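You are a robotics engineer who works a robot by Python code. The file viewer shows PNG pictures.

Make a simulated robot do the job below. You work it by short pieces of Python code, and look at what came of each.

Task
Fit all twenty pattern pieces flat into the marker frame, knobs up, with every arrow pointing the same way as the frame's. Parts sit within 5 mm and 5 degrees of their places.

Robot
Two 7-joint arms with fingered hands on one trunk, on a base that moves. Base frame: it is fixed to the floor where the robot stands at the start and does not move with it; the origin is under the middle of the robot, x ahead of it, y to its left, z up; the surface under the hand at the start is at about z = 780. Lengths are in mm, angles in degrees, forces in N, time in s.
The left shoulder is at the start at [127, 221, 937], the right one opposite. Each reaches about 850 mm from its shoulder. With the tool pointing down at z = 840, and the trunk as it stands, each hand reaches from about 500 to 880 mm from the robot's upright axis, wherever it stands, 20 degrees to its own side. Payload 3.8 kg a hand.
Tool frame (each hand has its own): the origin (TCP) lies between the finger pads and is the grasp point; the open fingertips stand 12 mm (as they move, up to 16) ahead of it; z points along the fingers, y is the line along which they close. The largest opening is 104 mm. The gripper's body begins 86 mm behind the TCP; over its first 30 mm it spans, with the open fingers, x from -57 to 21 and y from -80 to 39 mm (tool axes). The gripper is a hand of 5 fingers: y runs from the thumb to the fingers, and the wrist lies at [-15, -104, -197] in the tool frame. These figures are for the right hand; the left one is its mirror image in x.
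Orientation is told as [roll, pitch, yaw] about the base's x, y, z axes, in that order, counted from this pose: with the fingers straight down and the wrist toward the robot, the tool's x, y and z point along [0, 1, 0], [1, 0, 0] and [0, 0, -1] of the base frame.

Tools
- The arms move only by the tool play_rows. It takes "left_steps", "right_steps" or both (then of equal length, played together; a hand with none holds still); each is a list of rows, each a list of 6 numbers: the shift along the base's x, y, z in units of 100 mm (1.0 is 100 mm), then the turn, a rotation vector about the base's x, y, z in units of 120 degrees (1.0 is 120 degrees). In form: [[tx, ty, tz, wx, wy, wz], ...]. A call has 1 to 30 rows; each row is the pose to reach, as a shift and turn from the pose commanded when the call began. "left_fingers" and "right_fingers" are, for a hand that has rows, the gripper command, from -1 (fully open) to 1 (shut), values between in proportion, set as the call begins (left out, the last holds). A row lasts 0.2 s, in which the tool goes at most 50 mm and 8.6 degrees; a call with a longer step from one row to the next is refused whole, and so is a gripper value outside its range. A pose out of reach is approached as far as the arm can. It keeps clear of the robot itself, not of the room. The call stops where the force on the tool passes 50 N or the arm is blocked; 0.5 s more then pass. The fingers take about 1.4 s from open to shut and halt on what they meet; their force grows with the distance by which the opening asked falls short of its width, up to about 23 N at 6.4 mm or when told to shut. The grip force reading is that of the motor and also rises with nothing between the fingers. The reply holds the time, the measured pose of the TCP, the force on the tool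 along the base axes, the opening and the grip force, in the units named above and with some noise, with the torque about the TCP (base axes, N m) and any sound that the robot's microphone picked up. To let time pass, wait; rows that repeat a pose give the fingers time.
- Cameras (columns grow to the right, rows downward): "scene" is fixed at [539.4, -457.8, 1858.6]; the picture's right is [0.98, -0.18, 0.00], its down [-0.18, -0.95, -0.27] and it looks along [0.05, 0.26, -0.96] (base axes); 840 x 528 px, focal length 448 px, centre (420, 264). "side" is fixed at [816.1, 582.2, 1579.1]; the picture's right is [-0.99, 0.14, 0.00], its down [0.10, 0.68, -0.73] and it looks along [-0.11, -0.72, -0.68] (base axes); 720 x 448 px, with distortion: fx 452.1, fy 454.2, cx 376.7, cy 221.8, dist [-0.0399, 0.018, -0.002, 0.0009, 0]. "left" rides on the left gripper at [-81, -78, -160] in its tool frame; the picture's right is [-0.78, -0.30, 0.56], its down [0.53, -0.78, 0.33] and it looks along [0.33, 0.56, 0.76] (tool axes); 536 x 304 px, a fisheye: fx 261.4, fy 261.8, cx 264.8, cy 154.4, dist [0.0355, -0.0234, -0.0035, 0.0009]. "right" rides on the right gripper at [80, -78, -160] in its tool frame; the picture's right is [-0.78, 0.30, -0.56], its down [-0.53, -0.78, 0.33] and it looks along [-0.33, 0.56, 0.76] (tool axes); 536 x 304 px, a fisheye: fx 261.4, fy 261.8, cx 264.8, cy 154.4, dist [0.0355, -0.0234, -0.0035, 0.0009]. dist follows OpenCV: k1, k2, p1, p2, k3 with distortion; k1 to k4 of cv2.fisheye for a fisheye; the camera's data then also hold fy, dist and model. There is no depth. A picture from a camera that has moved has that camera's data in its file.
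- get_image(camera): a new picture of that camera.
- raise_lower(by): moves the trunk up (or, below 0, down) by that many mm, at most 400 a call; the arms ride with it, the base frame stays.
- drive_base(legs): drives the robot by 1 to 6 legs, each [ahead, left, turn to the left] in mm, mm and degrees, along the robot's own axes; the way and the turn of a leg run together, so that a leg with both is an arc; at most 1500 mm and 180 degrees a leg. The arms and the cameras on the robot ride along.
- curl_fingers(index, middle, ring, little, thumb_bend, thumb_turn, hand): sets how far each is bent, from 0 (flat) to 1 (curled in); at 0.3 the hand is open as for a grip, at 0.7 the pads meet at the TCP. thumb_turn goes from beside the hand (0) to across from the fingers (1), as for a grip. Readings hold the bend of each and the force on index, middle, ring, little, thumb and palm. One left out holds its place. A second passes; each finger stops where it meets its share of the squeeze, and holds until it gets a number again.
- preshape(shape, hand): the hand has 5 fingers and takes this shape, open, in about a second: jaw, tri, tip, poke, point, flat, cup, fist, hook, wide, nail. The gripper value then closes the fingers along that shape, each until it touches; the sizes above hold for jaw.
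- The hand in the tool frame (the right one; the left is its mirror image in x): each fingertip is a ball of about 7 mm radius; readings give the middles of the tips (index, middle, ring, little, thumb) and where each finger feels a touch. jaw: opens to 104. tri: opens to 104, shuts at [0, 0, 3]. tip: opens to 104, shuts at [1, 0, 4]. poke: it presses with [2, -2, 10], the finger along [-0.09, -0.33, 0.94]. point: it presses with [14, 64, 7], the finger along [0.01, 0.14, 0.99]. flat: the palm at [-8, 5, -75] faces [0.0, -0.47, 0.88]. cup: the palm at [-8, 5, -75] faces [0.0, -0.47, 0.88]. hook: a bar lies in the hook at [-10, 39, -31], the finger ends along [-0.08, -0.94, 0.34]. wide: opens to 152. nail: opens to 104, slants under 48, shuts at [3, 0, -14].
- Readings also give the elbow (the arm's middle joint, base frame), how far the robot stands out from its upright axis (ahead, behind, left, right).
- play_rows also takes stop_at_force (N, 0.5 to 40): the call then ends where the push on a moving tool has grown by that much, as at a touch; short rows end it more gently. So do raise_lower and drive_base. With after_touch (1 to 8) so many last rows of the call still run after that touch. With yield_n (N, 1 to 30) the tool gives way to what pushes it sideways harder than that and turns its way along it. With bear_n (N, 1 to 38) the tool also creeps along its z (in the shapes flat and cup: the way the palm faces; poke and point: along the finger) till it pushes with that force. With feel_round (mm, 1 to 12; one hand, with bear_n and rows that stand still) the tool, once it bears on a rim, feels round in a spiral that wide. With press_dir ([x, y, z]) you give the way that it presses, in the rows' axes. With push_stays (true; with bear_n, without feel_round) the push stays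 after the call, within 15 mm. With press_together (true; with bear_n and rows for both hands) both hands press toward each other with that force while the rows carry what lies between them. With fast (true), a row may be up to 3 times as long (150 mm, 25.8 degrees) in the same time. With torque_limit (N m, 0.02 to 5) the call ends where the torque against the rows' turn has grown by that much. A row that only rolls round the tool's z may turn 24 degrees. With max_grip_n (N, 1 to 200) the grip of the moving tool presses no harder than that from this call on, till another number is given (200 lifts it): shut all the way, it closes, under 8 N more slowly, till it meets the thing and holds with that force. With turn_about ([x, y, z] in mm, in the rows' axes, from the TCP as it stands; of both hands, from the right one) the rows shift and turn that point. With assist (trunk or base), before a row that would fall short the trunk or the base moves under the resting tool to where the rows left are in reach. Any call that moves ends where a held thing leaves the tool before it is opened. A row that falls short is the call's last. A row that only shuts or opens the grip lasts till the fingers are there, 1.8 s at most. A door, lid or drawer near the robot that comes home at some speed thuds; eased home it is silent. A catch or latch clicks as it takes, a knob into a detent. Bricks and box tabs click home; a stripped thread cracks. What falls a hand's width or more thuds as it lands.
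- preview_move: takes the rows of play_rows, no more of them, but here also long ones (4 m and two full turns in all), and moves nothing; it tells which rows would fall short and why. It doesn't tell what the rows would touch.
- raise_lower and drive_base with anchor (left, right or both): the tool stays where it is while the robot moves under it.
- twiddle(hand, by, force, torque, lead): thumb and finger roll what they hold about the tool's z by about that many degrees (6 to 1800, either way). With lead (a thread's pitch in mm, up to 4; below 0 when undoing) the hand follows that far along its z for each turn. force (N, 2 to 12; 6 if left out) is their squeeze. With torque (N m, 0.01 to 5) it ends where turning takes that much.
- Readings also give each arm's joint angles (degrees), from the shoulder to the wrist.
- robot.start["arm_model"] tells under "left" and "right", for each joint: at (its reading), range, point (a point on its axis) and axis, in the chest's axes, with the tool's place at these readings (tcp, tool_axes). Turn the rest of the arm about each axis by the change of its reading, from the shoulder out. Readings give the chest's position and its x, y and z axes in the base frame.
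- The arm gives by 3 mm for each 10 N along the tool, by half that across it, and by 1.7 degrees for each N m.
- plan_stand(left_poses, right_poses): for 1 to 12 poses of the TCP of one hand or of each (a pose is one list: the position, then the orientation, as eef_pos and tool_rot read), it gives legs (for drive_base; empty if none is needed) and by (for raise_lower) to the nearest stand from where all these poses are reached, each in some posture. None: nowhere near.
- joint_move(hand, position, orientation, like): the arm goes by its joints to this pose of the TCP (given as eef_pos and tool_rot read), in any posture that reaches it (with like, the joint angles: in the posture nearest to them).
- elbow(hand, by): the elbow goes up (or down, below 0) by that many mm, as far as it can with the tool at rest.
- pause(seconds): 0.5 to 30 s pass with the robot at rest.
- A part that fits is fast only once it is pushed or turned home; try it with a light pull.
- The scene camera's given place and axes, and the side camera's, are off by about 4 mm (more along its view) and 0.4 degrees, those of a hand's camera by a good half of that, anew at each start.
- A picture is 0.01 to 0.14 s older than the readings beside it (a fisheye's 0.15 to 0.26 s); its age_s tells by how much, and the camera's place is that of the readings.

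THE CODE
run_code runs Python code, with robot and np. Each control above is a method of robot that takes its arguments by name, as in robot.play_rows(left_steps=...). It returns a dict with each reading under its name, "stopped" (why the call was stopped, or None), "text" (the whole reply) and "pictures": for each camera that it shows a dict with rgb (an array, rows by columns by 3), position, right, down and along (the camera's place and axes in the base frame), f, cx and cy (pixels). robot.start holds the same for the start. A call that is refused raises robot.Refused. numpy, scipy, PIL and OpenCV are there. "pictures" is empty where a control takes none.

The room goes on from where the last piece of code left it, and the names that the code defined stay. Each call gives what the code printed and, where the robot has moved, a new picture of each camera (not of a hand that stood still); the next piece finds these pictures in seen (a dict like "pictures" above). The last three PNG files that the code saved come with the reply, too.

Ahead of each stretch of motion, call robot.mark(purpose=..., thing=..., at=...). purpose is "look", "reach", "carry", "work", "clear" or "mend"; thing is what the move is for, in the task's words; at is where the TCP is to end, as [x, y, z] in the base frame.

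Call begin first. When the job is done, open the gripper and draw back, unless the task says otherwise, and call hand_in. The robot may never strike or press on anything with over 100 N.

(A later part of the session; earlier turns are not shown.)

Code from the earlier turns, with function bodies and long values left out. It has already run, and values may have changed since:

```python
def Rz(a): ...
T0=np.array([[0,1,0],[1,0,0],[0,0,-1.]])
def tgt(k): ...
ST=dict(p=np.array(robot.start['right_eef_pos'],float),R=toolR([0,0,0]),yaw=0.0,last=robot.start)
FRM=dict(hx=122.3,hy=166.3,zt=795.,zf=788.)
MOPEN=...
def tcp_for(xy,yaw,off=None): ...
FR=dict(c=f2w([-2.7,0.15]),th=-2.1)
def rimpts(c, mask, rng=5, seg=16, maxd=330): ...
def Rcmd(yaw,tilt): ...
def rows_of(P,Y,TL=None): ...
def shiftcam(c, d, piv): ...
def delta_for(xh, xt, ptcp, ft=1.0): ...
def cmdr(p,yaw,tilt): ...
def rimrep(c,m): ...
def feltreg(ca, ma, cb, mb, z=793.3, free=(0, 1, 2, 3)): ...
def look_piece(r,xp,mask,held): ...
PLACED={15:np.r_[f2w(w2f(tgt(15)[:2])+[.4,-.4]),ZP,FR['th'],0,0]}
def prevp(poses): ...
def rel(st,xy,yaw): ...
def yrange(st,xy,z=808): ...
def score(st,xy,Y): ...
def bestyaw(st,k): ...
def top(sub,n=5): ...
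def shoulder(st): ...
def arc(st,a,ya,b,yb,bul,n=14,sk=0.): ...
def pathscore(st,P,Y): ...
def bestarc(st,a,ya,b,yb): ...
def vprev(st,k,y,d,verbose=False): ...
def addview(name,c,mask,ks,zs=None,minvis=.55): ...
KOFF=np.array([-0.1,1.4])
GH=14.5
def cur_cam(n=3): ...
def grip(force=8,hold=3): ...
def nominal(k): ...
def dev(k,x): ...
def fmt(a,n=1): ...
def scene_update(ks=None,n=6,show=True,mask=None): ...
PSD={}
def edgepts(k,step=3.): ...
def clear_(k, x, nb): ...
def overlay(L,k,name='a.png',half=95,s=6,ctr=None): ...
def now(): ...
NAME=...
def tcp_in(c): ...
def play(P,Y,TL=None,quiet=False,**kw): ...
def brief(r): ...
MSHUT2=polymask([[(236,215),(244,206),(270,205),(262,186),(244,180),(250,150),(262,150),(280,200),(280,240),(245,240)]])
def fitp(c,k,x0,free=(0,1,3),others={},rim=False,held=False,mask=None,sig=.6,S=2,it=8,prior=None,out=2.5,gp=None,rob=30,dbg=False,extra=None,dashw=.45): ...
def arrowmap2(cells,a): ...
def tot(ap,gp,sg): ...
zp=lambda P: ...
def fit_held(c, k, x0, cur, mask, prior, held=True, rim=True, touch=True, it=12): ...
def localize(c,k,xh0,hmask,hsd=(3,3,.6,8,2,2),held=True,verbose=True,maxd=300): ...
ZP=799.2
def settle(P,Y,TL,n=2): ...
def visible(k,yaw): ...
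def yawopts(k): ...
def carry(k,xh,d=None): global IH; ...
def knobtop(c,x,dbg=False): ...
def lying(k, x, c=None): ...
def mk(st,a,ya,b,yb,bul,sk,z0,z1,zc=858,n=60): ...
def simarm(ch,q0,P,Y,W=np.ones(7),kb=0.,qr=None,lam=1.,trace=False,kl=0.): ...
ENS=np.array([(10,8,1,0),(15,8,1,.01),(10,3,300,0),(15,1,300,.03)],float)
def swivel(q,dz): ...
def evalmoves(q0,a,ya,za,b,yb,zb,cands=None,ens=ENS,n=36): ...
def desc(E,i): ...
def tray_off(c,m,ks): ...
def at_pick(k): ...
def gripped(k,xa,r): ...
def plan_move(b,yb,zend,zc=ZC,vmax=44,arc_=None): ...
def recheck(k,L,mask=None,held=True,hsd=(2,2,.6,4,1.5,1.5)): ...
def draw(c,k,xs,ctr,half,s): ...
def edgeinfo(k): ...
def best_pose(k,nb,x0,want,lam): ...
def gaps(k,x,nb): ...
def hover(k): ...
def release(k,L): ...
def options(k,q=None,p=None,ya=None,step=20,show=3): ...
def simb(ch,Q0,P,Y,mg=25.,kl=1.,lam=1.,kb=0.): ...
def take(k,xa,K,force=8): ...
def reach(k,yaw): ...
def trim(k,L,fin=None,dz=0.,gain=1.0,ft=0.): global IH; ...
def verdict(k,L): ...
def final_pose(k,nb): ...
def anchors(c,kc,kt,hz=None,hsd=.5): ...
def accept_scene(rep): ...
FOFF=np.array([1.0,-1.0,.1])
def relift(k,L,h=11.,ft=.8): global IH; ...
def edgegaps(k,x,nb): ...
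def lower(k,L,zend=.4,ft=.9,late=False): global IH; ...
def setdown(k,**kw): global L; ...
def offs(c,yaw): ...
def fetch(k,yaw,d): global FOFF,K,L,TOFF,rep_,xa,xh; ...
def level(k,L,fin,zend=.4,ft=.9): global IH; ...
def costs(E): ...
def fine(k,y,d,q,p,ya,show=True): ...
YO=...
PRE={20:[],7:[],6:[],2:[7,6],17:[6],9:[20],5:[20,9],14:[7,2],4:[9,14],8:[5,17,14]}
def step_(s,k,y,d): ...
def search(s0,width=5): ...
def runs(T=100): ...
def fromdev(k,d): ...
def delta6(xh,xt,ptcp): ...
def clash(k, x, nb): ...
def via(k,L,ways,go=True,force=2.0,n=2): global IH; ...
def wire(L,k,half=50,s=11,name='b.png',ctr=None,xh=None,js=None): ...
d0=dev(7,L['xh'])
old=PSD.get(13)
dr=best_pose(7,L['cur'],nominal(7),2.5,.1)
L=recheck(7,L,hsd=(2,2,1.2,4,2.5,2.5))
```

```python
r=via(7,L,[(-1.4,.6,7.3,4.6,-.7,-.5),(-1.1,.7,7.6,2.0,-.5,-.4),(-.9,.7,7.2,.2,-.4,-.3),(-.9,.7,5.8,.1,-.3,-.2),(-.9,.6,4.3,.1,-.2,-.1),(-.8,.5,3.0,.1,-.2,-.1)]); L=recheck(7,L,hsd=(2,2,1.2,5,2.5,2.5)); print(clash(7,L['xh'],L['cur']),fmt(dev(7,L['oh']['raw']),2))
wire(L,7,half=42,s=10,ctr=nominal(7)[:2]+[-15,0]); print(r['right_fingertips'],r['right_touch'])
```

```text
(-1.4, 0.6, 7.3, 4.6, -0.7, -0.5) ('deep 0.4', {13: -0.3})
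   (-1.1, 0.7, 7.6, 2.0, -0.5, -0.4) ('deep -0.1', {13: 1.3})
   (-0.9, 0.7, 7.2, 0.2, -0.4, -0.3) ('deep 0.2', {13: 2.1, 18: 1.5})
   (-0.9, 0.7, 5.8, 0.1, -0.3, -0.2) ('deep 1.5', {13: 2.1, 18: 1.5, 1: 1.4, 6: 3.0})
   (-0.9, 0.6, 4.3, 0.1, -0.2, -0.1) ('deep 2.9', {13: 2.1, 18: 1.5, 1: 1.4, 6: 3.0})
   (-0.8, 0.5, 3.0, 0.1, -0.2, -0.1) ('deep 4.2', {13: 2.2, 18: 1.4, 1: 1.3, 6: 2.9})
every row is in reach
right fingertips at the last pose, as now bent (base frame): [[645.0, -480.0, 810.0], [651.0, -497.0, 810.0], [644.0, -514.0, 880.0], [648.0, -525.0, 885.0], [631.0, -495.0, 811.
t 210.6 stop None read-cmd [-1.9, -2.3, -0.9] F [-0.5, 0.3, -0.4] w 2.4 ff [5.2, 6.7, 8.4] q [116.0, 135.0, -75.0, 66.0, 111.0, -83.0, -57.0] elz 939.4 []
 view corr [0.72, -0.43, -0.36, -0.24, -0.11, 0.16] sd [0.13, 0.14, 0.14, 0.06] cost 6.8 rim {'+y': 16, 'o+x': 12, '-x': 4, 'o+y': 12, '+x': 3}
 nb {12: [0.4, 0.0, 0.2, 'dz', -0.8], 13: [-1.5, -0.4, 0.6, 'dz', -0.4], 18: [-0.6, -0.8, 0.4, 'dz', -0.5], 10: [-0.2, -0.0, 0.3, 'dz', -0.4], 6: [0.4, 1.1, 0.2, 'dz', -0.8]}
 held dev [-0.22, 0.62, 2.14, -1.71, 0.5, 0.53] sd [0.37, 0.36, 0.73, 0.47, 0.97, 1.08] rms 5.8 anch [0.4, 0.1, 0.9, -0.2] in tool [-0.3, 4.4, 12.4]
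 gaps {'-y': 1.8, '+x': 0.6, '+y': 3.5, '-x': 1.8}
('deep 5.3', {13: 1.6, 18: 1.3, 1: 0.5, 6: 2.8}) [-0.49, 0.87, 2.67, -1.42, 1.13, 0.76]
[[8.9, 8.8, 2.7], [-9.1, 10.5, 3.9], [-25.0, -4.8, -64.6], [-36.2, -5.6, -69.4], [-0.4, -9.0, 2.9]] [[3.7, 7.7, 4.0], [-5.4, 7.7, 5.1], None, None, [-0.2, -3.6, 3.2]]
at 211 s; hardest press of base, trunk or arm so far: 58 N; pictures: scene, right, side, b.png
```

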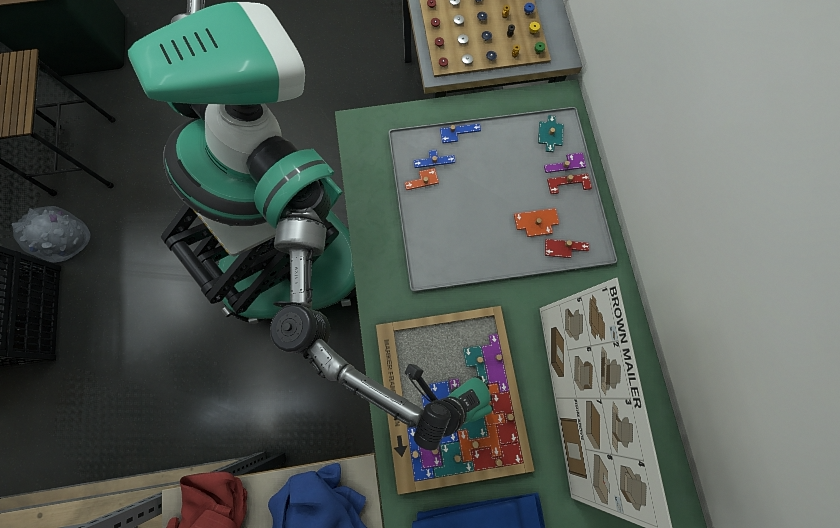

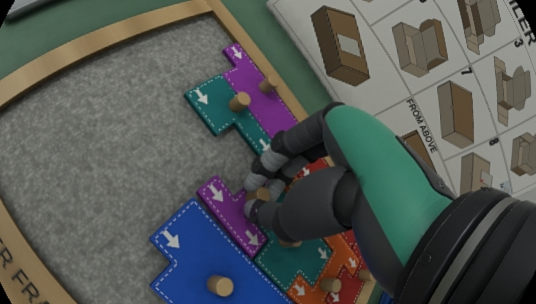

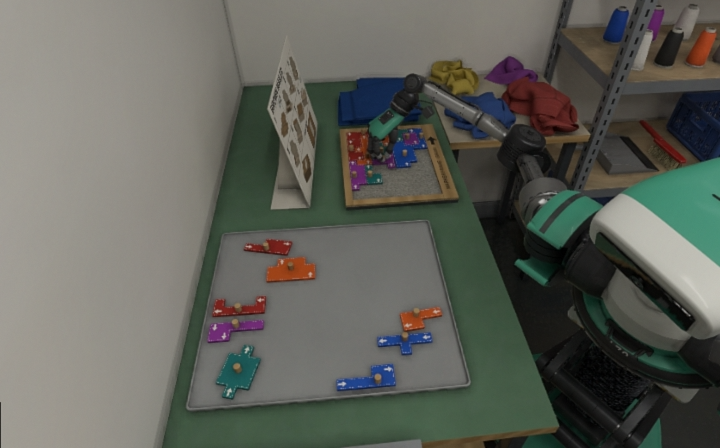

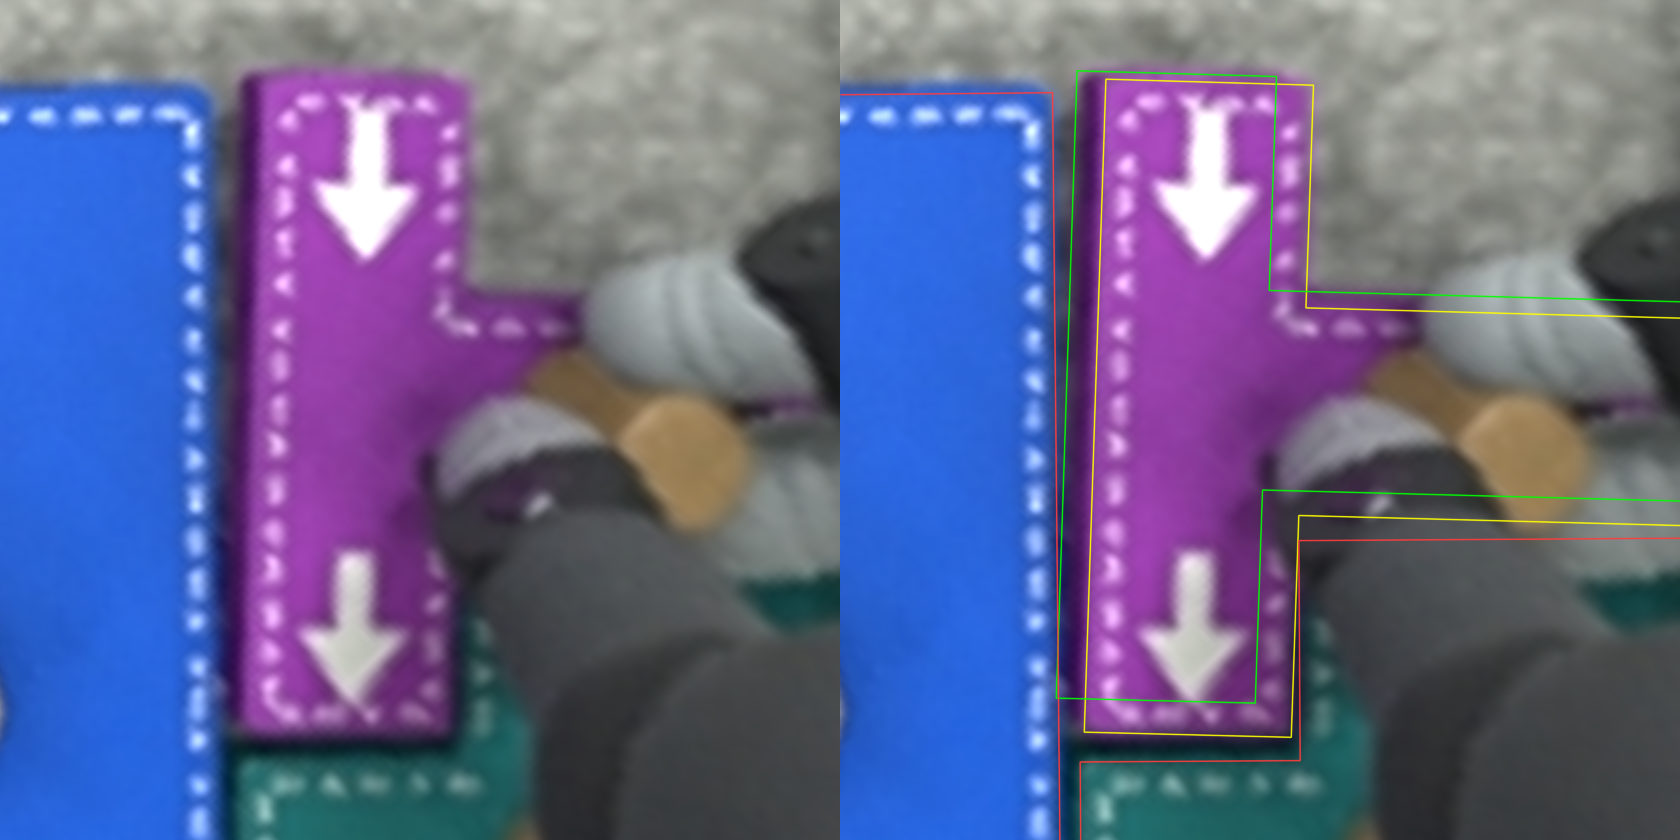

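```python
r=via(7,L,[(-.25,.4,1.5,-.8,.4,.4),(-.3,.1,.7,-.2,.3,.3),(-.3,.0,.3,0,.3,.3)],n=1); L=recheck(7,L,hsd=(2,2,1.,5,2.,2.)); v=verdict(7,L); print(v)
if v=='ok': L=release(7,L)
overlay(L,7)
```

```text
(-0.25, 0.4, 1.5, -0.8, 0.4, 0.4) ('deep 5.8', {13: 2.1, 18: 1.1, 1: 0.7, 6: 2.5})
   (-0.3, 0.1, 0.7, -0.2, 0.3, 0.3) ('deep 6.5', {13: 2.4, 18: 1.0, 1: 0.8, 6: 2.5})
   (-0.3, 0.0, 0.3, 0, 0.3, 0.3) ('deep 6.9', {13: 2.5, 18: 1.0, 1: 0.9, 6: 2.5})
every row is in reach
right fingertips at the last pose, as now bent (base frame): [[644.0, -481.0, 808.0], [652.0, -497.0, 808.0], [644.0, -514.0, 878.0], [648.0, -525.0, 883.0], [631.0, -495.0, 809.
t 211.8 stop None read-cmd [0.2, -2.6, 1.3] F [-0.2, 0.4, 1.3] w 2.4 ff [5.4, 6.8, 8.7] q [116.0, 134.0, -75.0, 64.0, 111.0, -84.0, -59.0] elz 937.5 []
 view corr [0.67, -0.34, 0.12, -0.04, -0.05, 0.31] sd [0.13, 0.14, 0.14, 0.06] cost 8.3 rim {'+y': 17, 'o+x': 12, '-x': 5, 'o+y': 12, '+x': 3}
 nb {12: [0.4, -0.1, 0.3, 'dz', -1.0], 13: [-1.5, -0.3, 0.5, 'dz', -0.4], 18: [-0.6, -0.8, 0.3, 'dz', -0.2], 10: [-0.2, -0.0, 0.3, 'dz', -1.0], 6: [0.4, 1.1, 0.2, 'dz', -0.9]}
 held dev [-0.42, 0.35, 0.95, -0.65, 0.48, -0.78] sd [0.33, 0.31, 0.66, 0.43, 0.93, 1.05] rms 5.6 anch [-0.5, -0.0, 0.8, -0.5] in tool [-0.1, 4.4, 12.2]
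 gaps {'-y': 2.1, '+x': 0.9, '+y': 3.8, '-x': 2.2}
 from final [-0.76, 0.32, 0.95, -0.66, 0.48, -0.78]
trim
at 212 s; hardest press of base, trunk or arm so far: 58 N; pictures: scene, side, a.png
```

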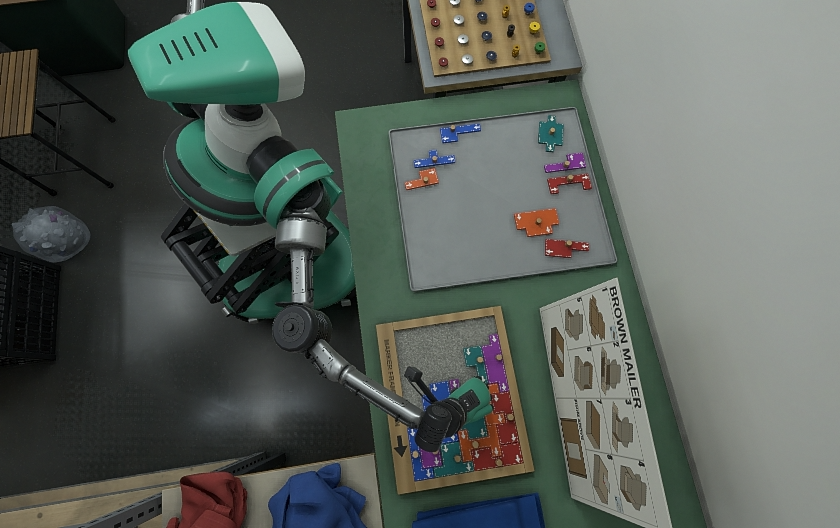

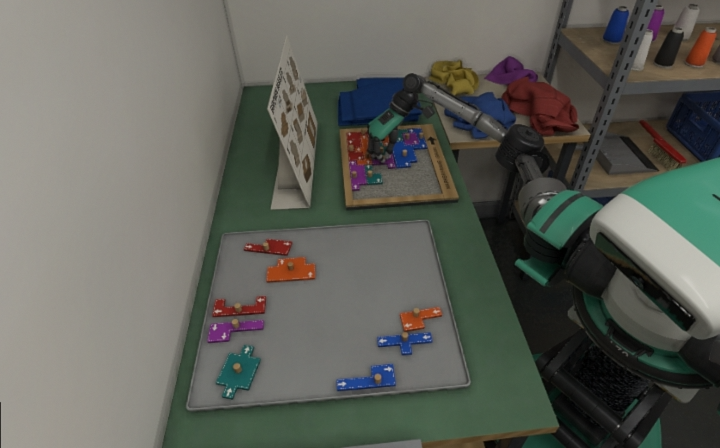

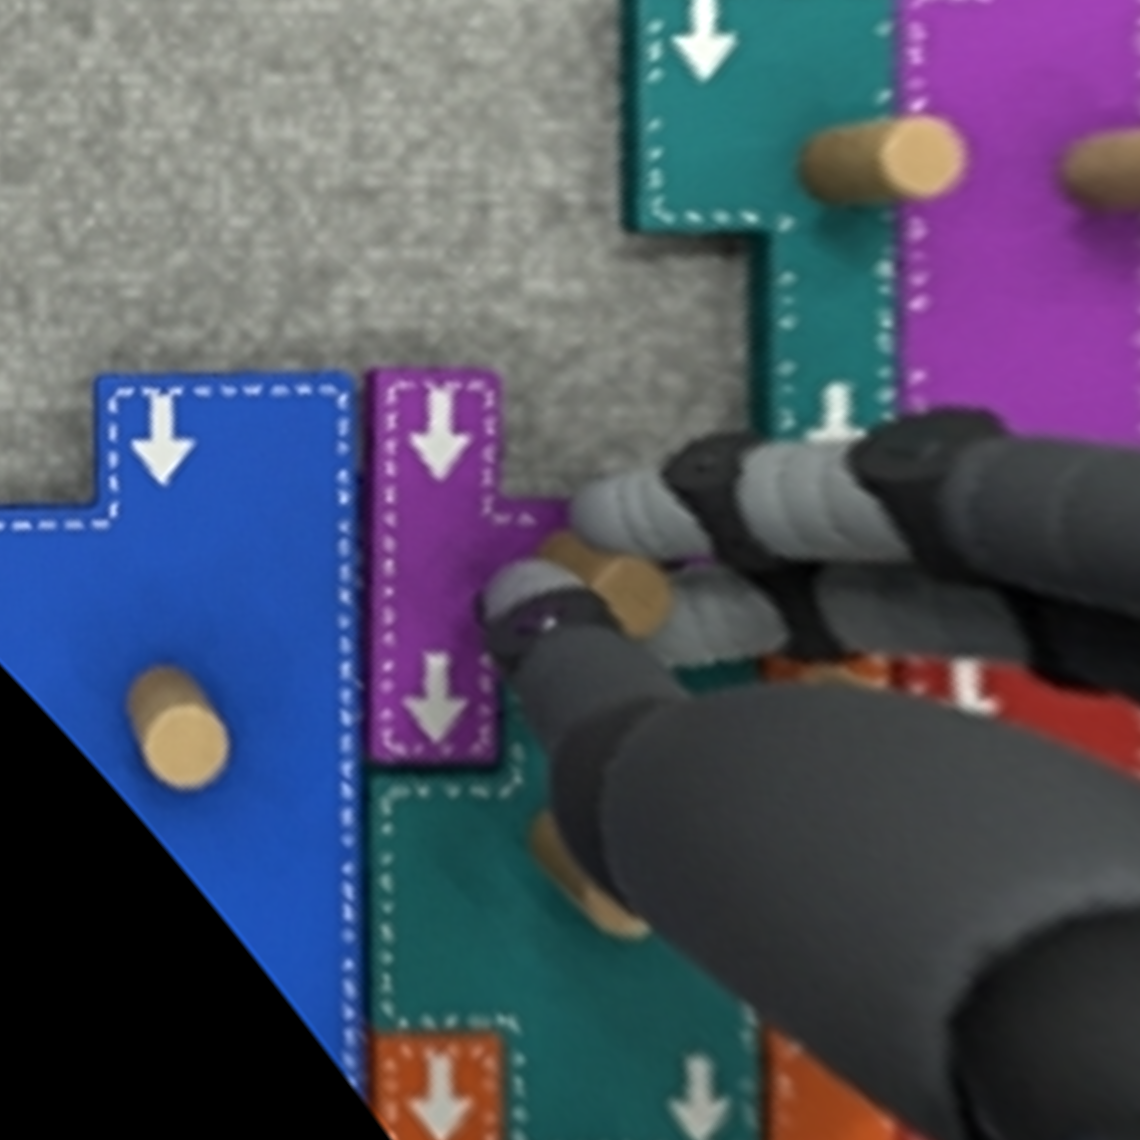

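```python
L=release(7,L)
q1=ST['last']['right_joint angles']
for k,ys,d in ((2,(-60,-50,-40,-30,-20,-10),91),(20,(-60,-50,-40),104)):
    for y in ys: fine(k,y,d,q1,ST['p'],ST['yaw']); print('    vis',visible(k,y+d))
```

```text
t 213.3 stop None read-cmd [0.3, -2.8, 1.0] F [-0.2, 0.5, -0.4] w 25.8 ff [0.0, 0.0, 0.0] q [116.0, 134.0, -75.0, 64.0, 111.0, -84.0, -59.0] elz 937.5 []
 view corr [0.91, -0.41, 0.3, -0.06, -0.04, 0.35] sd [0.12, 0.21, 0.19, 0.06] cost 7.6 rim {'+y': 17, 'o+x': 11, '-x': 5, 'o+y': 12, '+x': 3}
 nb {12: [0.4, -0.1, 0.3, 'dz', -0.9], 13: [-1.6, -0.3, 0.6, 'dz', -0.6], 18: [-0.7, -0.9, 0.3, 'dz', -0.1], 10: [-0.2, -0.0, 0.3, 'dz', -1.1], 6: [0.3, 1.0, 0.2, 'dz', -0.7], 7: [-0.2, -0.2, -1.5, 'dz', 1.0]}
2 -60 91 cost 36 + 1035 
    arc (90, -0.9) rows 18 elbow min 937 end 1078 err 2.3 margins 0/11 sign 52 dq 25 div 2 q [154.0, 38.0, -127.0, 104.0, 95.0, -104.0, 143.0] 
    arc (-150, -0.9) rows 19 elbow min 1029 end 1029 err 483.7 margins 0/0 sign 131 dq 9 div 1 q [170.0, 68.0, -144.0, 139.0, 77.0, -114.0, 52.0]
    vis (0.59, 21)
2 -50 91 cost 35 + 1041 
    arc (120, -0.3) rows 19 elbow min 935 end 1061 err 1.2 margins 3/10 sign 28 dq 25 div 2 q [151.0, 43.0, -122.0, 108.0, 88.0, -105.0, 135.0] 
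    arc (0, 0.9) rows 17 elbow min 813 end 899 err 0.1 margins 5/9 sign 127 dq 12 div 5 q [133.0, 126.0, -69.0, 61.0, 99.0, -106.0, -70.0]
    vis (0.63, 21)
2 -40 91 cost 35 + 1043 
    arc (60, 0.3) rows 18 elbow min 937 end 1041 err 1.5 margins 1/10 sign 77 dq 25 div 2 q [147.0, 48.0, -116.0, 113.0, 80.0, -105.0, 127.0] 
    arc (0, 0.9) rows 17 elbow min 818 end 925 err 0.1 margins 3/7 sign 127 dq 12 div 4 q [124.0, 123.0, -70.0, 54.0, 107.0, -108.0, -81.0]
    vis (0.64, 20)
2 -30 91 cost 36 + 1042 
    arc (30, 0.6) rows 18 elbow min 932 end 1013 err 0.8 margins 1/10 sign 102 dq 25 div 0 q [140.0, 54.0, -107.0, 117.0, 73.0, -105.0, 117.0] 
    arc (120, 0.9) rows 18 elbow min 877 end 953 err 0.1 margins 1/5 sign 36 dq 13 div 0 q [112.0, 120.0, -71.0, 47.0, 117.0, -110.0, -94.0]
    vis (0.64, 23)
2 -20 91 cost 39 + 40 
    arc (30, 0.3) rows 18 elbow min 928 end 968 err 0.1 margins 1/7 sign 102 dq 20 div 4 q [124.0, 59.0, -89.0, 120.0, 63.0, -108.0, 105.0] 
    arc (120, 0.9) rows 18 elbow min 910 end 988 err 0.8 margins 0/5 sign 36 dq 14 div 2 q [89.0, 118.0, -75.0, 39.0, 137.0, -110.0, -110.0]
    vis (0.65, 21)
2 -10 91 cost 36 + 1045 
    arc (30, 0.3) rows 18 elbow min 923 end 933 err 0.1 margins 1/8 sign 102 dq 11 div 2 q [110.0, 61.0, -73.0, 123.0, 57.0, -107.0, 92.0] 
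    arc (60, 0.9) rows 18 elbow min 927 end 1010 err 121.1 margins 0/2 sign 82 dq 25 div 2 q [65.0, 114.0, -80.0, 30.0, 159.0, -113.0, -127.0]
    vis (0.57, 25)
20 -60 104 cost 25 + 38 
    arc (-60, 0) rows 13 elbow min 907 end 907 err 0.0 margins 6/16 sign 18 dq 9 div 10 q [89.0, 70.0, -41.0, 66.0, 35.0, -99.0, 70.0] 
    arc (-30, 0.6) rows 16 elbow min 907 end 934 err 0.1 margins 2/6 sign 13 dq 11 div 0 q [118.0, 141.0, -70.0, 58.0, 115.0, -109.0, -87.0]
    vis (0.65, 10)
20 -50 104 cost 25 + 37 
    arc (-60, 0) rows 13 elbow min 912 end 912 err 0.0 margins 6/22 sign 18 dq 9 div 10 q [86.0, 75.0, -41.0, 70.0, 41.0, -93.0, 64.0] 
    arc (-30, 0.3) rows 15 elbow min 912 end 965 err 0.1 margins 1/5 sign 13 dq 11 div 1 q [108.0, 139.0, -77.0, 52.0, 126.0, -110.0, -100.0]
    vis (0.65, 10)
20 -40 104 cost 24 + 35 
    arc (-90, -0.9) rows 13 elbow min 926 end 926 err 0.0 margins 6/30 sign 42 dq 9 div 9 q [90.0, 80.0, -50.0, 73.0, 49.0, -85.0, 58.0] 
    arc (-30, 0) rows 15 elbow min 918 end 1004 err 0.9 margins 1/5 sign 13 dq 15 div 1 q [93.0, 136.0, -88.0, 47.0, 142.0, -110.0, -116.0]
    vis (0.66, 10)
at 213 s; hardest press of base, trunk or arm so far: 58 N; pictures: scene, right, side
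```

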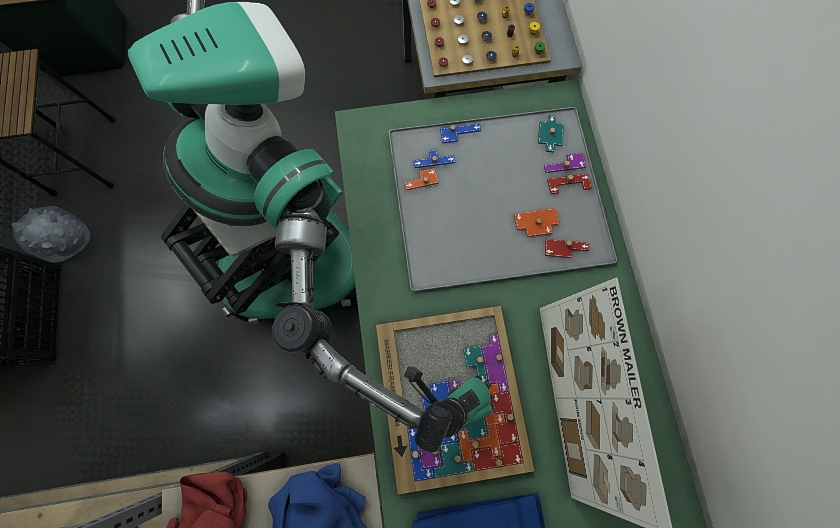

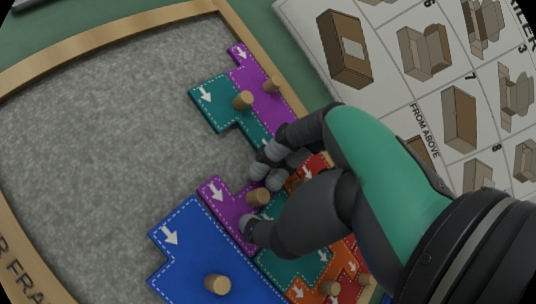

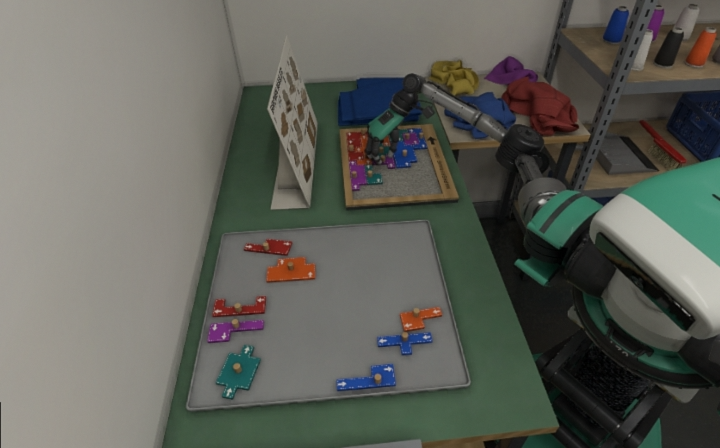

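```python
x13=PLACED[13]; print(fmt(x13,1),ST['p'],ST['yaw'],ST['tilt'],KOFF,GH,FOFF)
print(ST['last']['right_fingertips'])
for yb in (25,17,8,0):
    b=tcp_for(x13,yb)
    E=evalmoves(q1,ST['p'],ST['yaw'],ST['p'][2],b,yb,815,cands=[(0,0)],ens=ENS); print(yb,desc(E,0))
    for y in (-40,-45): fine(20,y,104,E['q'][0],np.r_[b,815],yb)
```

```text
[576.5, -511.7, 799.2, -1.5, 0.0, 0.0] [ 640.0237604  -490.24039435  812.35909273] 20.07552986112472 [-2.69394744  0.87495761] [-0.1  1.4] 14.5 [-0.26540227 -1.78667263  0.        ]
[[9.3, 20.0, 4.3], [-9.1, 21.6, 3.7], [-24.8, -7.0, -58.1], [-36.0, -8.3, -62.2], [0.5, -20.9, 3.7]]
25 arc (0, 0) rows 4 elbow min 932 end 932 err 0.0 margins 11/11 sign 131 dq 2 div 2 q [117.0, 136.0, -73.0, 56.0, 113.0, -94.0, -71.0]
20 -40 104 cost 26 + 35 
    arc (-60, -0.9) rows 14 elbow min 911 end 931 err 0.0 margins 6/31 sign 22 dq 9 div 10 q [97.0, 81.0, -58.0, 73.0, 51.0, -84.0, 59.0] 
    arc (-60, 0.9) rows 18 elbow min 927 end 1003 err 0.6 margins 0/5 sign 35 dq 11 div 1 q [94.0, 136.0, -87.0, 47.0, 141.0, -110.0, -115.0]
20 -45 104 cost 26 + 36 
    arc (-60, -0.9) rows 15 elbow min 910 end 929 err 0.0 margins 5/28 sign 22 dq 9 div 10 q [97.0, 79.0, -57.0, 72.0, 48.0, -87.0, 63.0] 
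    arc (-30, 0.6) rows 16 elbow min 927 end 982 err 0.2 margins 0/5 sign 13 dq 10 div 0 q [103.0, 137.0, -80.0, 49.0, 131.0, -110.0, -107.0]
17 arc (0, 0) rows 4 elbow min 924 end 924 err 0.0 margins 7/7 sign 131 dq 2 div 3 q [119.0, 140.0, -73.0, 62.0, 111.0, -89.0, -62.0]
20 -40 104 cost 1027 + 36 
    arc (-60, -0.9) rows 14 elbow min 898 end 937 err 0.0 margins 4/32 sign 22 dq 8 div 7 q [104.0, 82.0, -67.0, 73.0, 53.0, -83.0, 59.0] 
    arc (-30, 0.6) rows 16 elbow min 922 end 1002 err 0.5 margins 0/5 sign 13 dq 11 div 1 q [95.0, 135.0, -86.0, 47.0, 140.0, -110.0, -115.0]
20 -45 104 cost 1027 + 37 
    arc (-60, -0.9) rows 14 elbow min 898 end 936 err 0.0 margins 4/29 sign 22 dq 9 div 7 q [104.0, 80.0, -66.0, 72.0, 50.0, -86.0, 63.0] 
    arc (-30, 0.6) rows 16 elbow min 918 end 981 err 0.2 margins 0/4 sign 13 dq 10 div 1 q [102.0, 137.0, -81.0, 49.0, 132.0, -110.0, -107.0]
8 arc (0, 0) rows 4 elbow min 916 end 916 err 0.0 margins 3/3 sign 131 dq 2 div 4 q [121.0, 144.0, -73.0, 69.0, 107.0, -84.0, -52.0]
20 -40 104 cost 1028 + 37 
    arc (-60, -0.9) rows 14 elbow min 882 end 943 err 0.0 margins 3/33 sign 22 dq 8 div 3 q [113.0, 82.0, -77.0, 73.0, 54.0, -82.0, 60.0] 
    arc (-30, 0.9) rows 17 elbow min 907 end 1000 err 0.3 margins 0/4 sign 13 dq 10 div 0 q [96.0, 135.0, -86.0, 47.0, 139.0, -111.0, -115.0]
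20 -45 104 cost 1029 + 1037 
    arc (-60, -0.9) rows 14 elbow min 882 end 942 err 0.0 margins 3/30 sign 22 dq 9 div 3 q [113.0, 80.0, -77.0, 72.0, 52.0, -85.0, 64.0] 
    arc (-60, 0.6) rows 17 elbow min 888 end 984 err 0.4 margins 1/5 sign 35 dq 11 div 0 q [102.0, 137.0, -81.0, 49.0, 132.0, -110.0, -107.0]
0 arc (0, 0) rows 4 elbow min 908 end 908 err 0.0 margins 0/0 sign 131 dq 2 div 5 q [122.0, 146.0, -73.0, 74.0, 103.0, -81.0, -42.0]
20 -40 104 cost 1031 + 1038 
    arc (-60, -0.9) rows 14 elbow min 869 end 946 err 0.0 margins 1/33 sign 23 dq 8 div 2 q [119.0, 82.0, -84.0, 73.0, 55.0, -82.0, 60.0] 
    arc (-30, 0.6) rows 16 elbow min 888 end 1001 err 0.5 margins 0/5 sign 13 dq 11 div 0 q [95.0, 135.0, -86.0, 47.0, 140.0, -110.0, -115.0]
20 -45 104 cost 1031 + 1038 
    arc (-60, -0.9) rows 14 elbow min 869 end 947 err 0.0 margins 1/31 sign 23 dq 8 div 2 q [119.0, 81.0, -84.0, 72.0, 54.0, -84.0, 65.0] 
    arc (-30, 0.3) rows 15 elbow min 881 end 984 err 0.3 margins 1/5 sign 13 dq 12 div 0 q [102.0, 137.0, -81.0, 49.0, 132.0, -110.0, -107.0]
at 213 s; hardest press of base, trunk or arm so far: 58 N; pictures: none, as the robot has not moved
```

```python
yb=27.; b=tcp_for(x13,yb); E=evalmoves(q1,ST['p'],ST['yaw'],ST['p'][2],b,yb,815,cands=[(0,0)],ens=ENS); qn=E['q'][0]; pn=np.r_[b,815]
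c20,q20=fine(20,-40,104,qn,pn,yb); p20=np.r_[tgt(20)[:2],812]
print('--- 2 straight after the nudge')
for y,d in ((-25,91),(-20,91),(-15,91),(100,-269),(130,-269),(160,-269)): fine(2,y,d,qn,pn,yb)
print('--- 2 after 20')
for y,d in ((-70,91),(-60,91),(-25,91),(-20,91),(-15,91),(100,-269),(130,-269),(160,-269),(190,-269)): fine(2,y,d,q20,p20,64); print('   vis',visible(2,y+d))
```

```text
20 -40 104 cost 25 + 35 
    arc (-60, -0.9) rows 15 elbow min 913 end 930 err 0.1 margins 6/31 sign 22 dq 9 div 10 q [95.0, 81.0, -56.0, 73.0, 51.0, -84.0, 58.0] 
    arc (-60, 0.9) rows 18 elbow min 929 end 1003 err 0.6 margins 1/5 sign 35 dq 11 div 1 q [94.0, 136.0, -87.0, 47.0, 141.0, -110.0, -115.0]
--- 2 straight after the nudge
2 -25 91 cost 39 + 44 
    arc (90, -0.3) rows 19 elbow min 921 end 992 err 0.4 margins 2/9 sign 85 dq 25 div 0 q [133.0, 56.0, -99.0, 118.0, 68.0, -106.0, 111.0] 
    arc (150, 0.9) rows 19 elbow min 907 end 969 err 0.1 margins 0/5 sign 13 dq 17 div 2 q [102.0, 119.0, -72.0, 43.0, 126.0, -110.0, -101.0]
2 -20 91 cost 40 + 40 
    arc (90, -0.9) rows 19 elbow min 923 end 978 err 0.5 margins 2/9 sign 85 dq 25 div 1 q [128.0, 59.0, -94.0, 120.0, 65.0, -106.0, 106.0] 
    arc (120, 0.9) rows 18 elbow min 906 end 989 err 0.7 margins 0/5 sign 36 dq 15 div 0 q [91.0, 117.0, -74.0, 39.0, 135.0, -110.0, -109.0]
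2 -15 91 cost 39 + 42 
    arc (90, 0.9) rows 19 elbow min 918 end 949 err 0.2 margins 1/8 sign 85 dq 15 div 0 q [117.0, 60.0, -81.0, 121.0, 60.0, -107.0, 99.0] 
    arc (150, 0.9) rows 19 elbow min 934 end 1008 err 2.3 margins 0/5 sign 13 dq 22 div 3 q [72.0, 116.0, -80.0, 34.0, 155.0, -110.0, -121.0]
2 100 -269 cost 28 + 47 
    arc (30, 0.9) rows 19 elbow min 932 end 936 err 0.0 margins 12/42 sign 139 dq 7 div 3 q [112.0, 72.0, -76.0, 102.0, 115.0, -73.0, -41.0] 
    arc (0, 0) rows 35 elbow min 939 end 1077 err 0.1 margins 3/8 sign 76 dq 14 div 4 q [45.0, 124.0, -62.0, 64.0, 114.0, -107.0, 142.0]
2 130 -269 cost 28 + 41 
    arc (30, 0.3) rows 19 elbow min 932 end 932 err 0.0 margins 11/24 sign 136 dq 8 div 5 q [113.0, 62.0, -77.0, 88.0, 124.0, -90.0, -70.0] 
    arc (0, 0.3) rows 35 elbow min 939 end 1059 err 0.0 margins 5/11 sign 87 dq 13 div 5 q [70.0, 128.0, -66.0, 83.0, 88.0, -104.0, 126.0]
2 160 -269 cost 33 + 45 
    arc (0, -0.3) rows 20 elbow min 907 end 958 err 0.1 margins 4/10 sign 165 dq 10 div 1 q [120.0, 52.0, -87.0, 76.0, 129.0, -105.0, -97.0] 
    arc (30, 0.6) rows 35 elbow min 908 end 997 err 0.1 margins 5/13 sign 102 dq 14 div 6 q [98.0, 133.0, -73.0, 97.0, 65.0, -102.0, 101.0]
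--- 2 after 20
2 -70 91 cost 39 + 1044 
    arc (150, 0) rows 20 elbow min 1000 end 1079 err 0.2 margins 0/2 sign 68 dq 18 div 1 q [-27.0, 145.0, 52.0, 99.0, 101.0, -106.0, 149.0] 
    arc (0, -0.9) rows 17 elbow min 878 end 878 err 1.3 margins 0/13 sign 127 dq 22 div 2 q [134.0, 134.0, -71.0, 75.0, 96.0, -95.0, -49.0]
   vis (0.57, 21)
2 -60 91 cost 36 + 49 
    arc (120, 0) rows 20 elbow min 1000 end 1084 err 0.3 margins 0/3 sign 96 dq 16 div 2 q [-25.0, 143.0, 51.0, 104.0, 96.0, -103.0, 142.0] 
    arc (60, -0.9) rows 18 elbow min 916 end 916 err 2.4 margins 0/14 sign 82 dq 41 div 4 q [120.0, 133.0, -73.0, 68.0, 112.0, -92.0, -62.0]
   vis (0.59, 21)
2 -25 91 cost 31 + 1052 
    arc (120, 0.3) rows 20 elbow min 1000 end 1116 err 0.1 margins 1/7 sign 96 dq 14 div 2 q [-8.0, 140.0, 36.0, 118.0, 88.0, -79.0, 117.0] 
    arc (120, 0.6) rows 18 elbow min 820 end 947 err 11.3 margins 0/0 sign 36 dq 14 div 0 q [-65.0, 64.0, 112.0, 43.0, 111.0, -115.0, -98.0]
   vis (0.63, 22)
2 -20 91 cost 31 + 1052 
    arc (120, 0) rows 20 elbow min 1000 end 1121 err 0.1 margins 2/7 sign 96 dq 15 div 2 q [-5.0, 140.0, 33.0, 120.0, 87.0, -75.0, 113.0] 
    arc (120, 0.6) rows 18 elbow min 820 end 949 err 25.3 margins 0/0 sign 36 dq 15 div 2 q [-66.0, 63.0, 111.0, 44.0, 112.0, -115.0, -102.0]
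   vis (0.65, 21)
2 -15 91 cost 30 + 1054 
    arc (120, 0) rows 20 elbow min 1000 end 1124 err 0.1 margins 2/7 sign 96 dq 15 div 2 q [-3.0, 140.0, 31.0, 121.0, 87.0, -71.0, 109.0] 
    arc (120, 0.9) rows 18 elbow min 827 end 948 err 31.1 margins 0/0 sign 36 dq 18 div 0 q [-66.0, 62.0, 110.0, 47.0, 113.0, -115.0, -105.0]
   vis (0.61, 24)
2 100 -269 cost 26 + 44 
    arc (180, 0.9) rows 21 elbow min 984 end 1067 err 0.2 margins 2/11 sign 18 dq 11 div 5 q [-3.0, 125.0, 21.0, 102.0, 153.0, -52.0, -63.0] 
    arc (120, -0.3) rows 35 elbow min 1049 end 1084 err 0.1 margins 2/11 sign 35 dq 19 div 0 q [41.0, 126.0, -63.0, 64.0, 118.0, -104.0, 141.0]
   vis (0.57, 48)
2 130 -269 cost 25 + 1055 
    arc (150, 0.9) rows 20 elbow min 1000 end 1044 err 0.1 margins 2/10 sign 20 dq 9 div 5 q [-21.0, 127.0, 38.0, 88.0, 154.0, -74.0, -88.0] 
    arc (180, 0.9) rows 37 elbow min 921 end 1099 err 1.0 margins 5/12 sign -17 dq 22 div 8 q [47.0, 135.0, -66.0, 83.0, 107.0, -89.0, 124.0]
   vis (0.76, 45)
2 160 -269 cost 24 + 1070 
    arc (120, 0.6) rows 20 elbow min 1000 end 1038 err 0.1 margins 2/10 sign 36 dq 8 div 7 q [-30.0, 137.0, 44.0, 76.0, 154.0, -93.0, -113.0] 
    arc (90, 0) rows 35 elbow min 798 end 927 err 1.7 margins 0/1 sign 59 dq 13 div 1 q [-61.0, 51.0, 103.0, 97.0, 50.0, -113.0, 93.0]
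   vis (0.72, 38)
2 190 -269 cost 35 + 63 
    arc (90, 0) rows 19 elbow min 1000 end 1042 err 0.2 margins 0/3 sign 65 dq 15 div 3 q [-37.0, 143.0, 52.0, 70.0, 144.0, -108.0, -135.0] 
    arc (90, -0.9) rows 36 elbow min 970 end 970 err 1.1 margins 0/4 sign 34 dq 30 div 5 q [102.0, 143.0, -75.0, 105.0, 66.0, -84.0, 74.0]
   vis (0.74, 29)
at 213 s; hardest press of base, trunk or arm so far: 58 N; pictures: none, as the robot has not moved
```

```python
YO[2]=[(-20,91),(100,-269),(115,-269),(130,-269)]; YO[20]=[(-50,104),(-40,104)]; YO[17]=[(-20,1),(20,1),(40,1),(60,1)]
PRE[17]=[2]; BASE={}
gen=search([dict(q=qn,p=pn,ya=27.,cost=0,el=933.,seq=[],done=frozenset())],width=4)
runs(170)
```

```text
level 0 10 [(0, [(2, 130, -269, 73, 928)]), (0, [(20, -40, 104, 62, 913)])]
level 1 14 [(0, [(20, -40, 104, 62, 913), (2, 115, -269, 73, 994)]), (0, [(2, 130, -269, 73, 928), (14, -35, -89, 37, 1039)]), (0, [(20, -40, 104, 62, 913), (9, 160, -95, 43, 997)])]
level 2 27 [(2, [(2, 130, -269, 73, 928), (14, -35, -89, 37, 1039), (17, 40, 1, 45, 949)]), (13, [(2, 130, -269, 73, 928), (17, 20, 1, 46, 965), ('elbow', 54), (20, -40, 104, 47, 956)]), (14, [(20, -40, 104, 62, 913), (2, 115, -269, 73, 994), (9, -80, -95, 38, 1102)])]
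level 3 18 [(7, [(2, 130, -269, 73, 928), (14, -35, -89, 37, 1039), (17, 40, 1, 45, 949), (20, -40, 104, 54, 909)]), (17, [(20, -40, 104, 62, 913), (2, 115, -269, 73, 994), (9, -80, -95, 38, 1102), (14, -35, -89, 40, 1042)]), (18, [(2, 130, -269, 73, 928), (17, 20, 1, 46, 965), ('elbow', 54), (20, -40, 104, 47, 956), (9, 160, -95, 43, 997)])]
level 4 20 [(11, [(2, 130, -269, 73, 928), (14, -35, -89, 37, 1039), (17, 40, 1, 45, 949), (20, -40, 104, 54, 909), (9, 160, -95, 42, 1001)]), (18, [(20, -40, 104, 62, 913), (2, 115, -269, 73, 994), (9, -80, -95, 38, 1102), (14, -35, -89, 40, 1042), (4, 60, 16, 81, 924)]), (18, [(2, 130, -269, 73, 928), (17, 20, 1, 46, 965), ('elbow', 54), (20, -40, 104, 47, 956), (9, 160, -95, 43, 997), (5, 190, -89, 51, 1030)])]
level 5 20 [(26, [(2, 130, -269, 73, 928), (14, -35, -89, 37, 1039), (17, 40, 1, 45, 949), (20, -40, 104, 54, 909), (9, 160, -95, 42, 1001), (5, 190, -89, 51, 1030)]), (31, [(20, -40, 104, 62, 913), (2, 115, -269, 73, 994), (9, -80, -95, 38, 1102), (14, -35, -89, 40, 1042), (17, 40, 1, 45, 949), (4, 50, 16, 56, 920)]), (42, [(20, -40, 104, 62, 913), (2, 115, -269, 73, 994), (9, -80, -95, 38, 1102), (14, -35, -89, 40, 1042), (4, 60, 16, 81, 924), (17, 20, 1, 32, 999)])]
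level 6 13 [(27, [(2, 130, -269, 73, 928), (14, -35, -89, 37, 1039), (17, 40, 1, 45, 949), (20, -40, 104, 54, 909), (9, 160, -95, 42, 1001), (5, 190, -89, 51, 1030), (8, 5, -179, 61, 1036)]), (35, [(20, -40, 104, 62, 913), (2, 115, -269, 73, 994), (9, -80, -95, 38, 1102), (14, -35, -89, 40, 1042), (17, 40, 1, 45, 949), (4, 50, 16, 56, 920), (5, 200, -89, 53, 987)]), (42, [(20, -40, 104, 62, 913), (2, 115, -269, 73, 994), (9, -80, -95, 38, 1102), (14, -35, -89, 40, 1042), (4, 60, 16, 81, 924), (5, 190, -89, 49, 999), (17, 40, 1, 31, 1020)])]
level 7 13 [(42, [(20, -40, 104, 62, 913), (2, 115, -269, 73, 994), (9, -80, -95, 38, 1102), (14, -35, -89, 40, 1042), (4, 60, 16, 81, 924), (5, 190, -89, 49, 999), (17, 40, 1, 31, 1020), (8, 20, -179, 52, 1041)])]
finished
at 213 s; hardest press of base, trunk or arm so far: 58 N; pictures: none, as the robot has not moved
```

```python
yb=27.; TH=np.array(ST['last']['right_fingertips'][4]); off=np.r_[FOFF[:2]+L['tot'][:2],0]
u=Rz(FR['th'])[:,0]; thumb=np.r_[PLACED[13][:2],ZP+11.5]-u*(13.3+3.0); pb=thumb-(Rz(yb)@T0)@TH-off; print(fmt(pb,1))
a=ST['p'].copy(); ya=ST['yaw']; zt=ZP+15.5+11+5; d=pb-a
way=[(0,a[2]+7),(0,a[2]+16),(.1,zt),(.38,zt+2),(.7,zt+2),(.93,zt-1),(1,zt-9),(1,pb[2]+2),(1,pb[2])]
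P=np.array([[*(a+d*s)[:2],z] for s,z in way]); Y=np.array([ya+(yb-ya)*s for s,z in way]); TL=ST['tilt']*np.clip(1-np.array([s for s,z in way])*1.2,0,1)[:,None]
P,Y,TL=settle(P,Y,TL,2); tx=robot.preview_move(right_steps=rows_of(P,Y,TL))['text']; print(tx[:400])
if tx.startswith('every row'):
    robot.mark(purpose='mend',thing=NAME[13]+' pattern piece, pushed 1.5 mm off its place',at=pb.tolist())
    r=play(P,Y,TL)
    def lookopen(ks,sd=(1.,.6,.8)):
        for k in ks: PSD[k]=sd
        L=localize(shiftcam(cur_cam(),np.r_[FOFF,0],np.zeros(3)),None,None,MOPEN&MSHUT2)
        for k in ks: PSD.pop(k)
        for j in L['js']: PLACED[j]=L['cur'][j]
        return L
    L=lookopen([13,7]); Rt,pt=tcp_in(L['c']); tp=pt+Rt@np.array(r['right_fingertips'][4]); print('thumb rel knob',fmt(Rz(FR['th']).T@(tp-PLACED[13][:3]),2)); overlay(L,13)
```

```text
[578.4, -499.9, 814.4]
every row is in reach
right fingertips at the last pose, as now bent (base frame): [[591.0, -485.0, 810.0], [600.0, -500.0, 810.0], [583.0, -527.0, 872.0], [587.0, -538.0, 877.0], [559.0, -511.0, 811.0]]
t 215.6 stop None read-cmd [-1.3, -2.9, -0.0] F [0.1, -0.6, 0.1] w 25.4 ff [0.1, 0.0, 0.0] q [118.0, 137.0, -73.0, 58.0, 114.0, -95.0, -71.0] elz 929.4 []
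 view corr [0.37, -1.37, -0.44, -0.02, 0.01, 0.03] sd [0.1, 0.31, 0.24, 0.06] cost 5.1 rim {'+y': 17, 'o-x': 16, '-x': 16, 'o+y': 15}
 nb {11: [0.7, -0.5, -0.1, 'dz', -0.3], 12: [0.3, -0.2, 0.3, 'dz', 0.5], 13: [-1.8, -0.3, 0.7, 'dz', -0.1], 6: [-0.1, 1.0, 0.3, 'dz', -0.4]}
thumb rel knob [-16.62, -1.05, 11.01]
at 216 s; hardest press of base, trunk or arm so far: 58 N; pictures: scene, right, side, a.png
```

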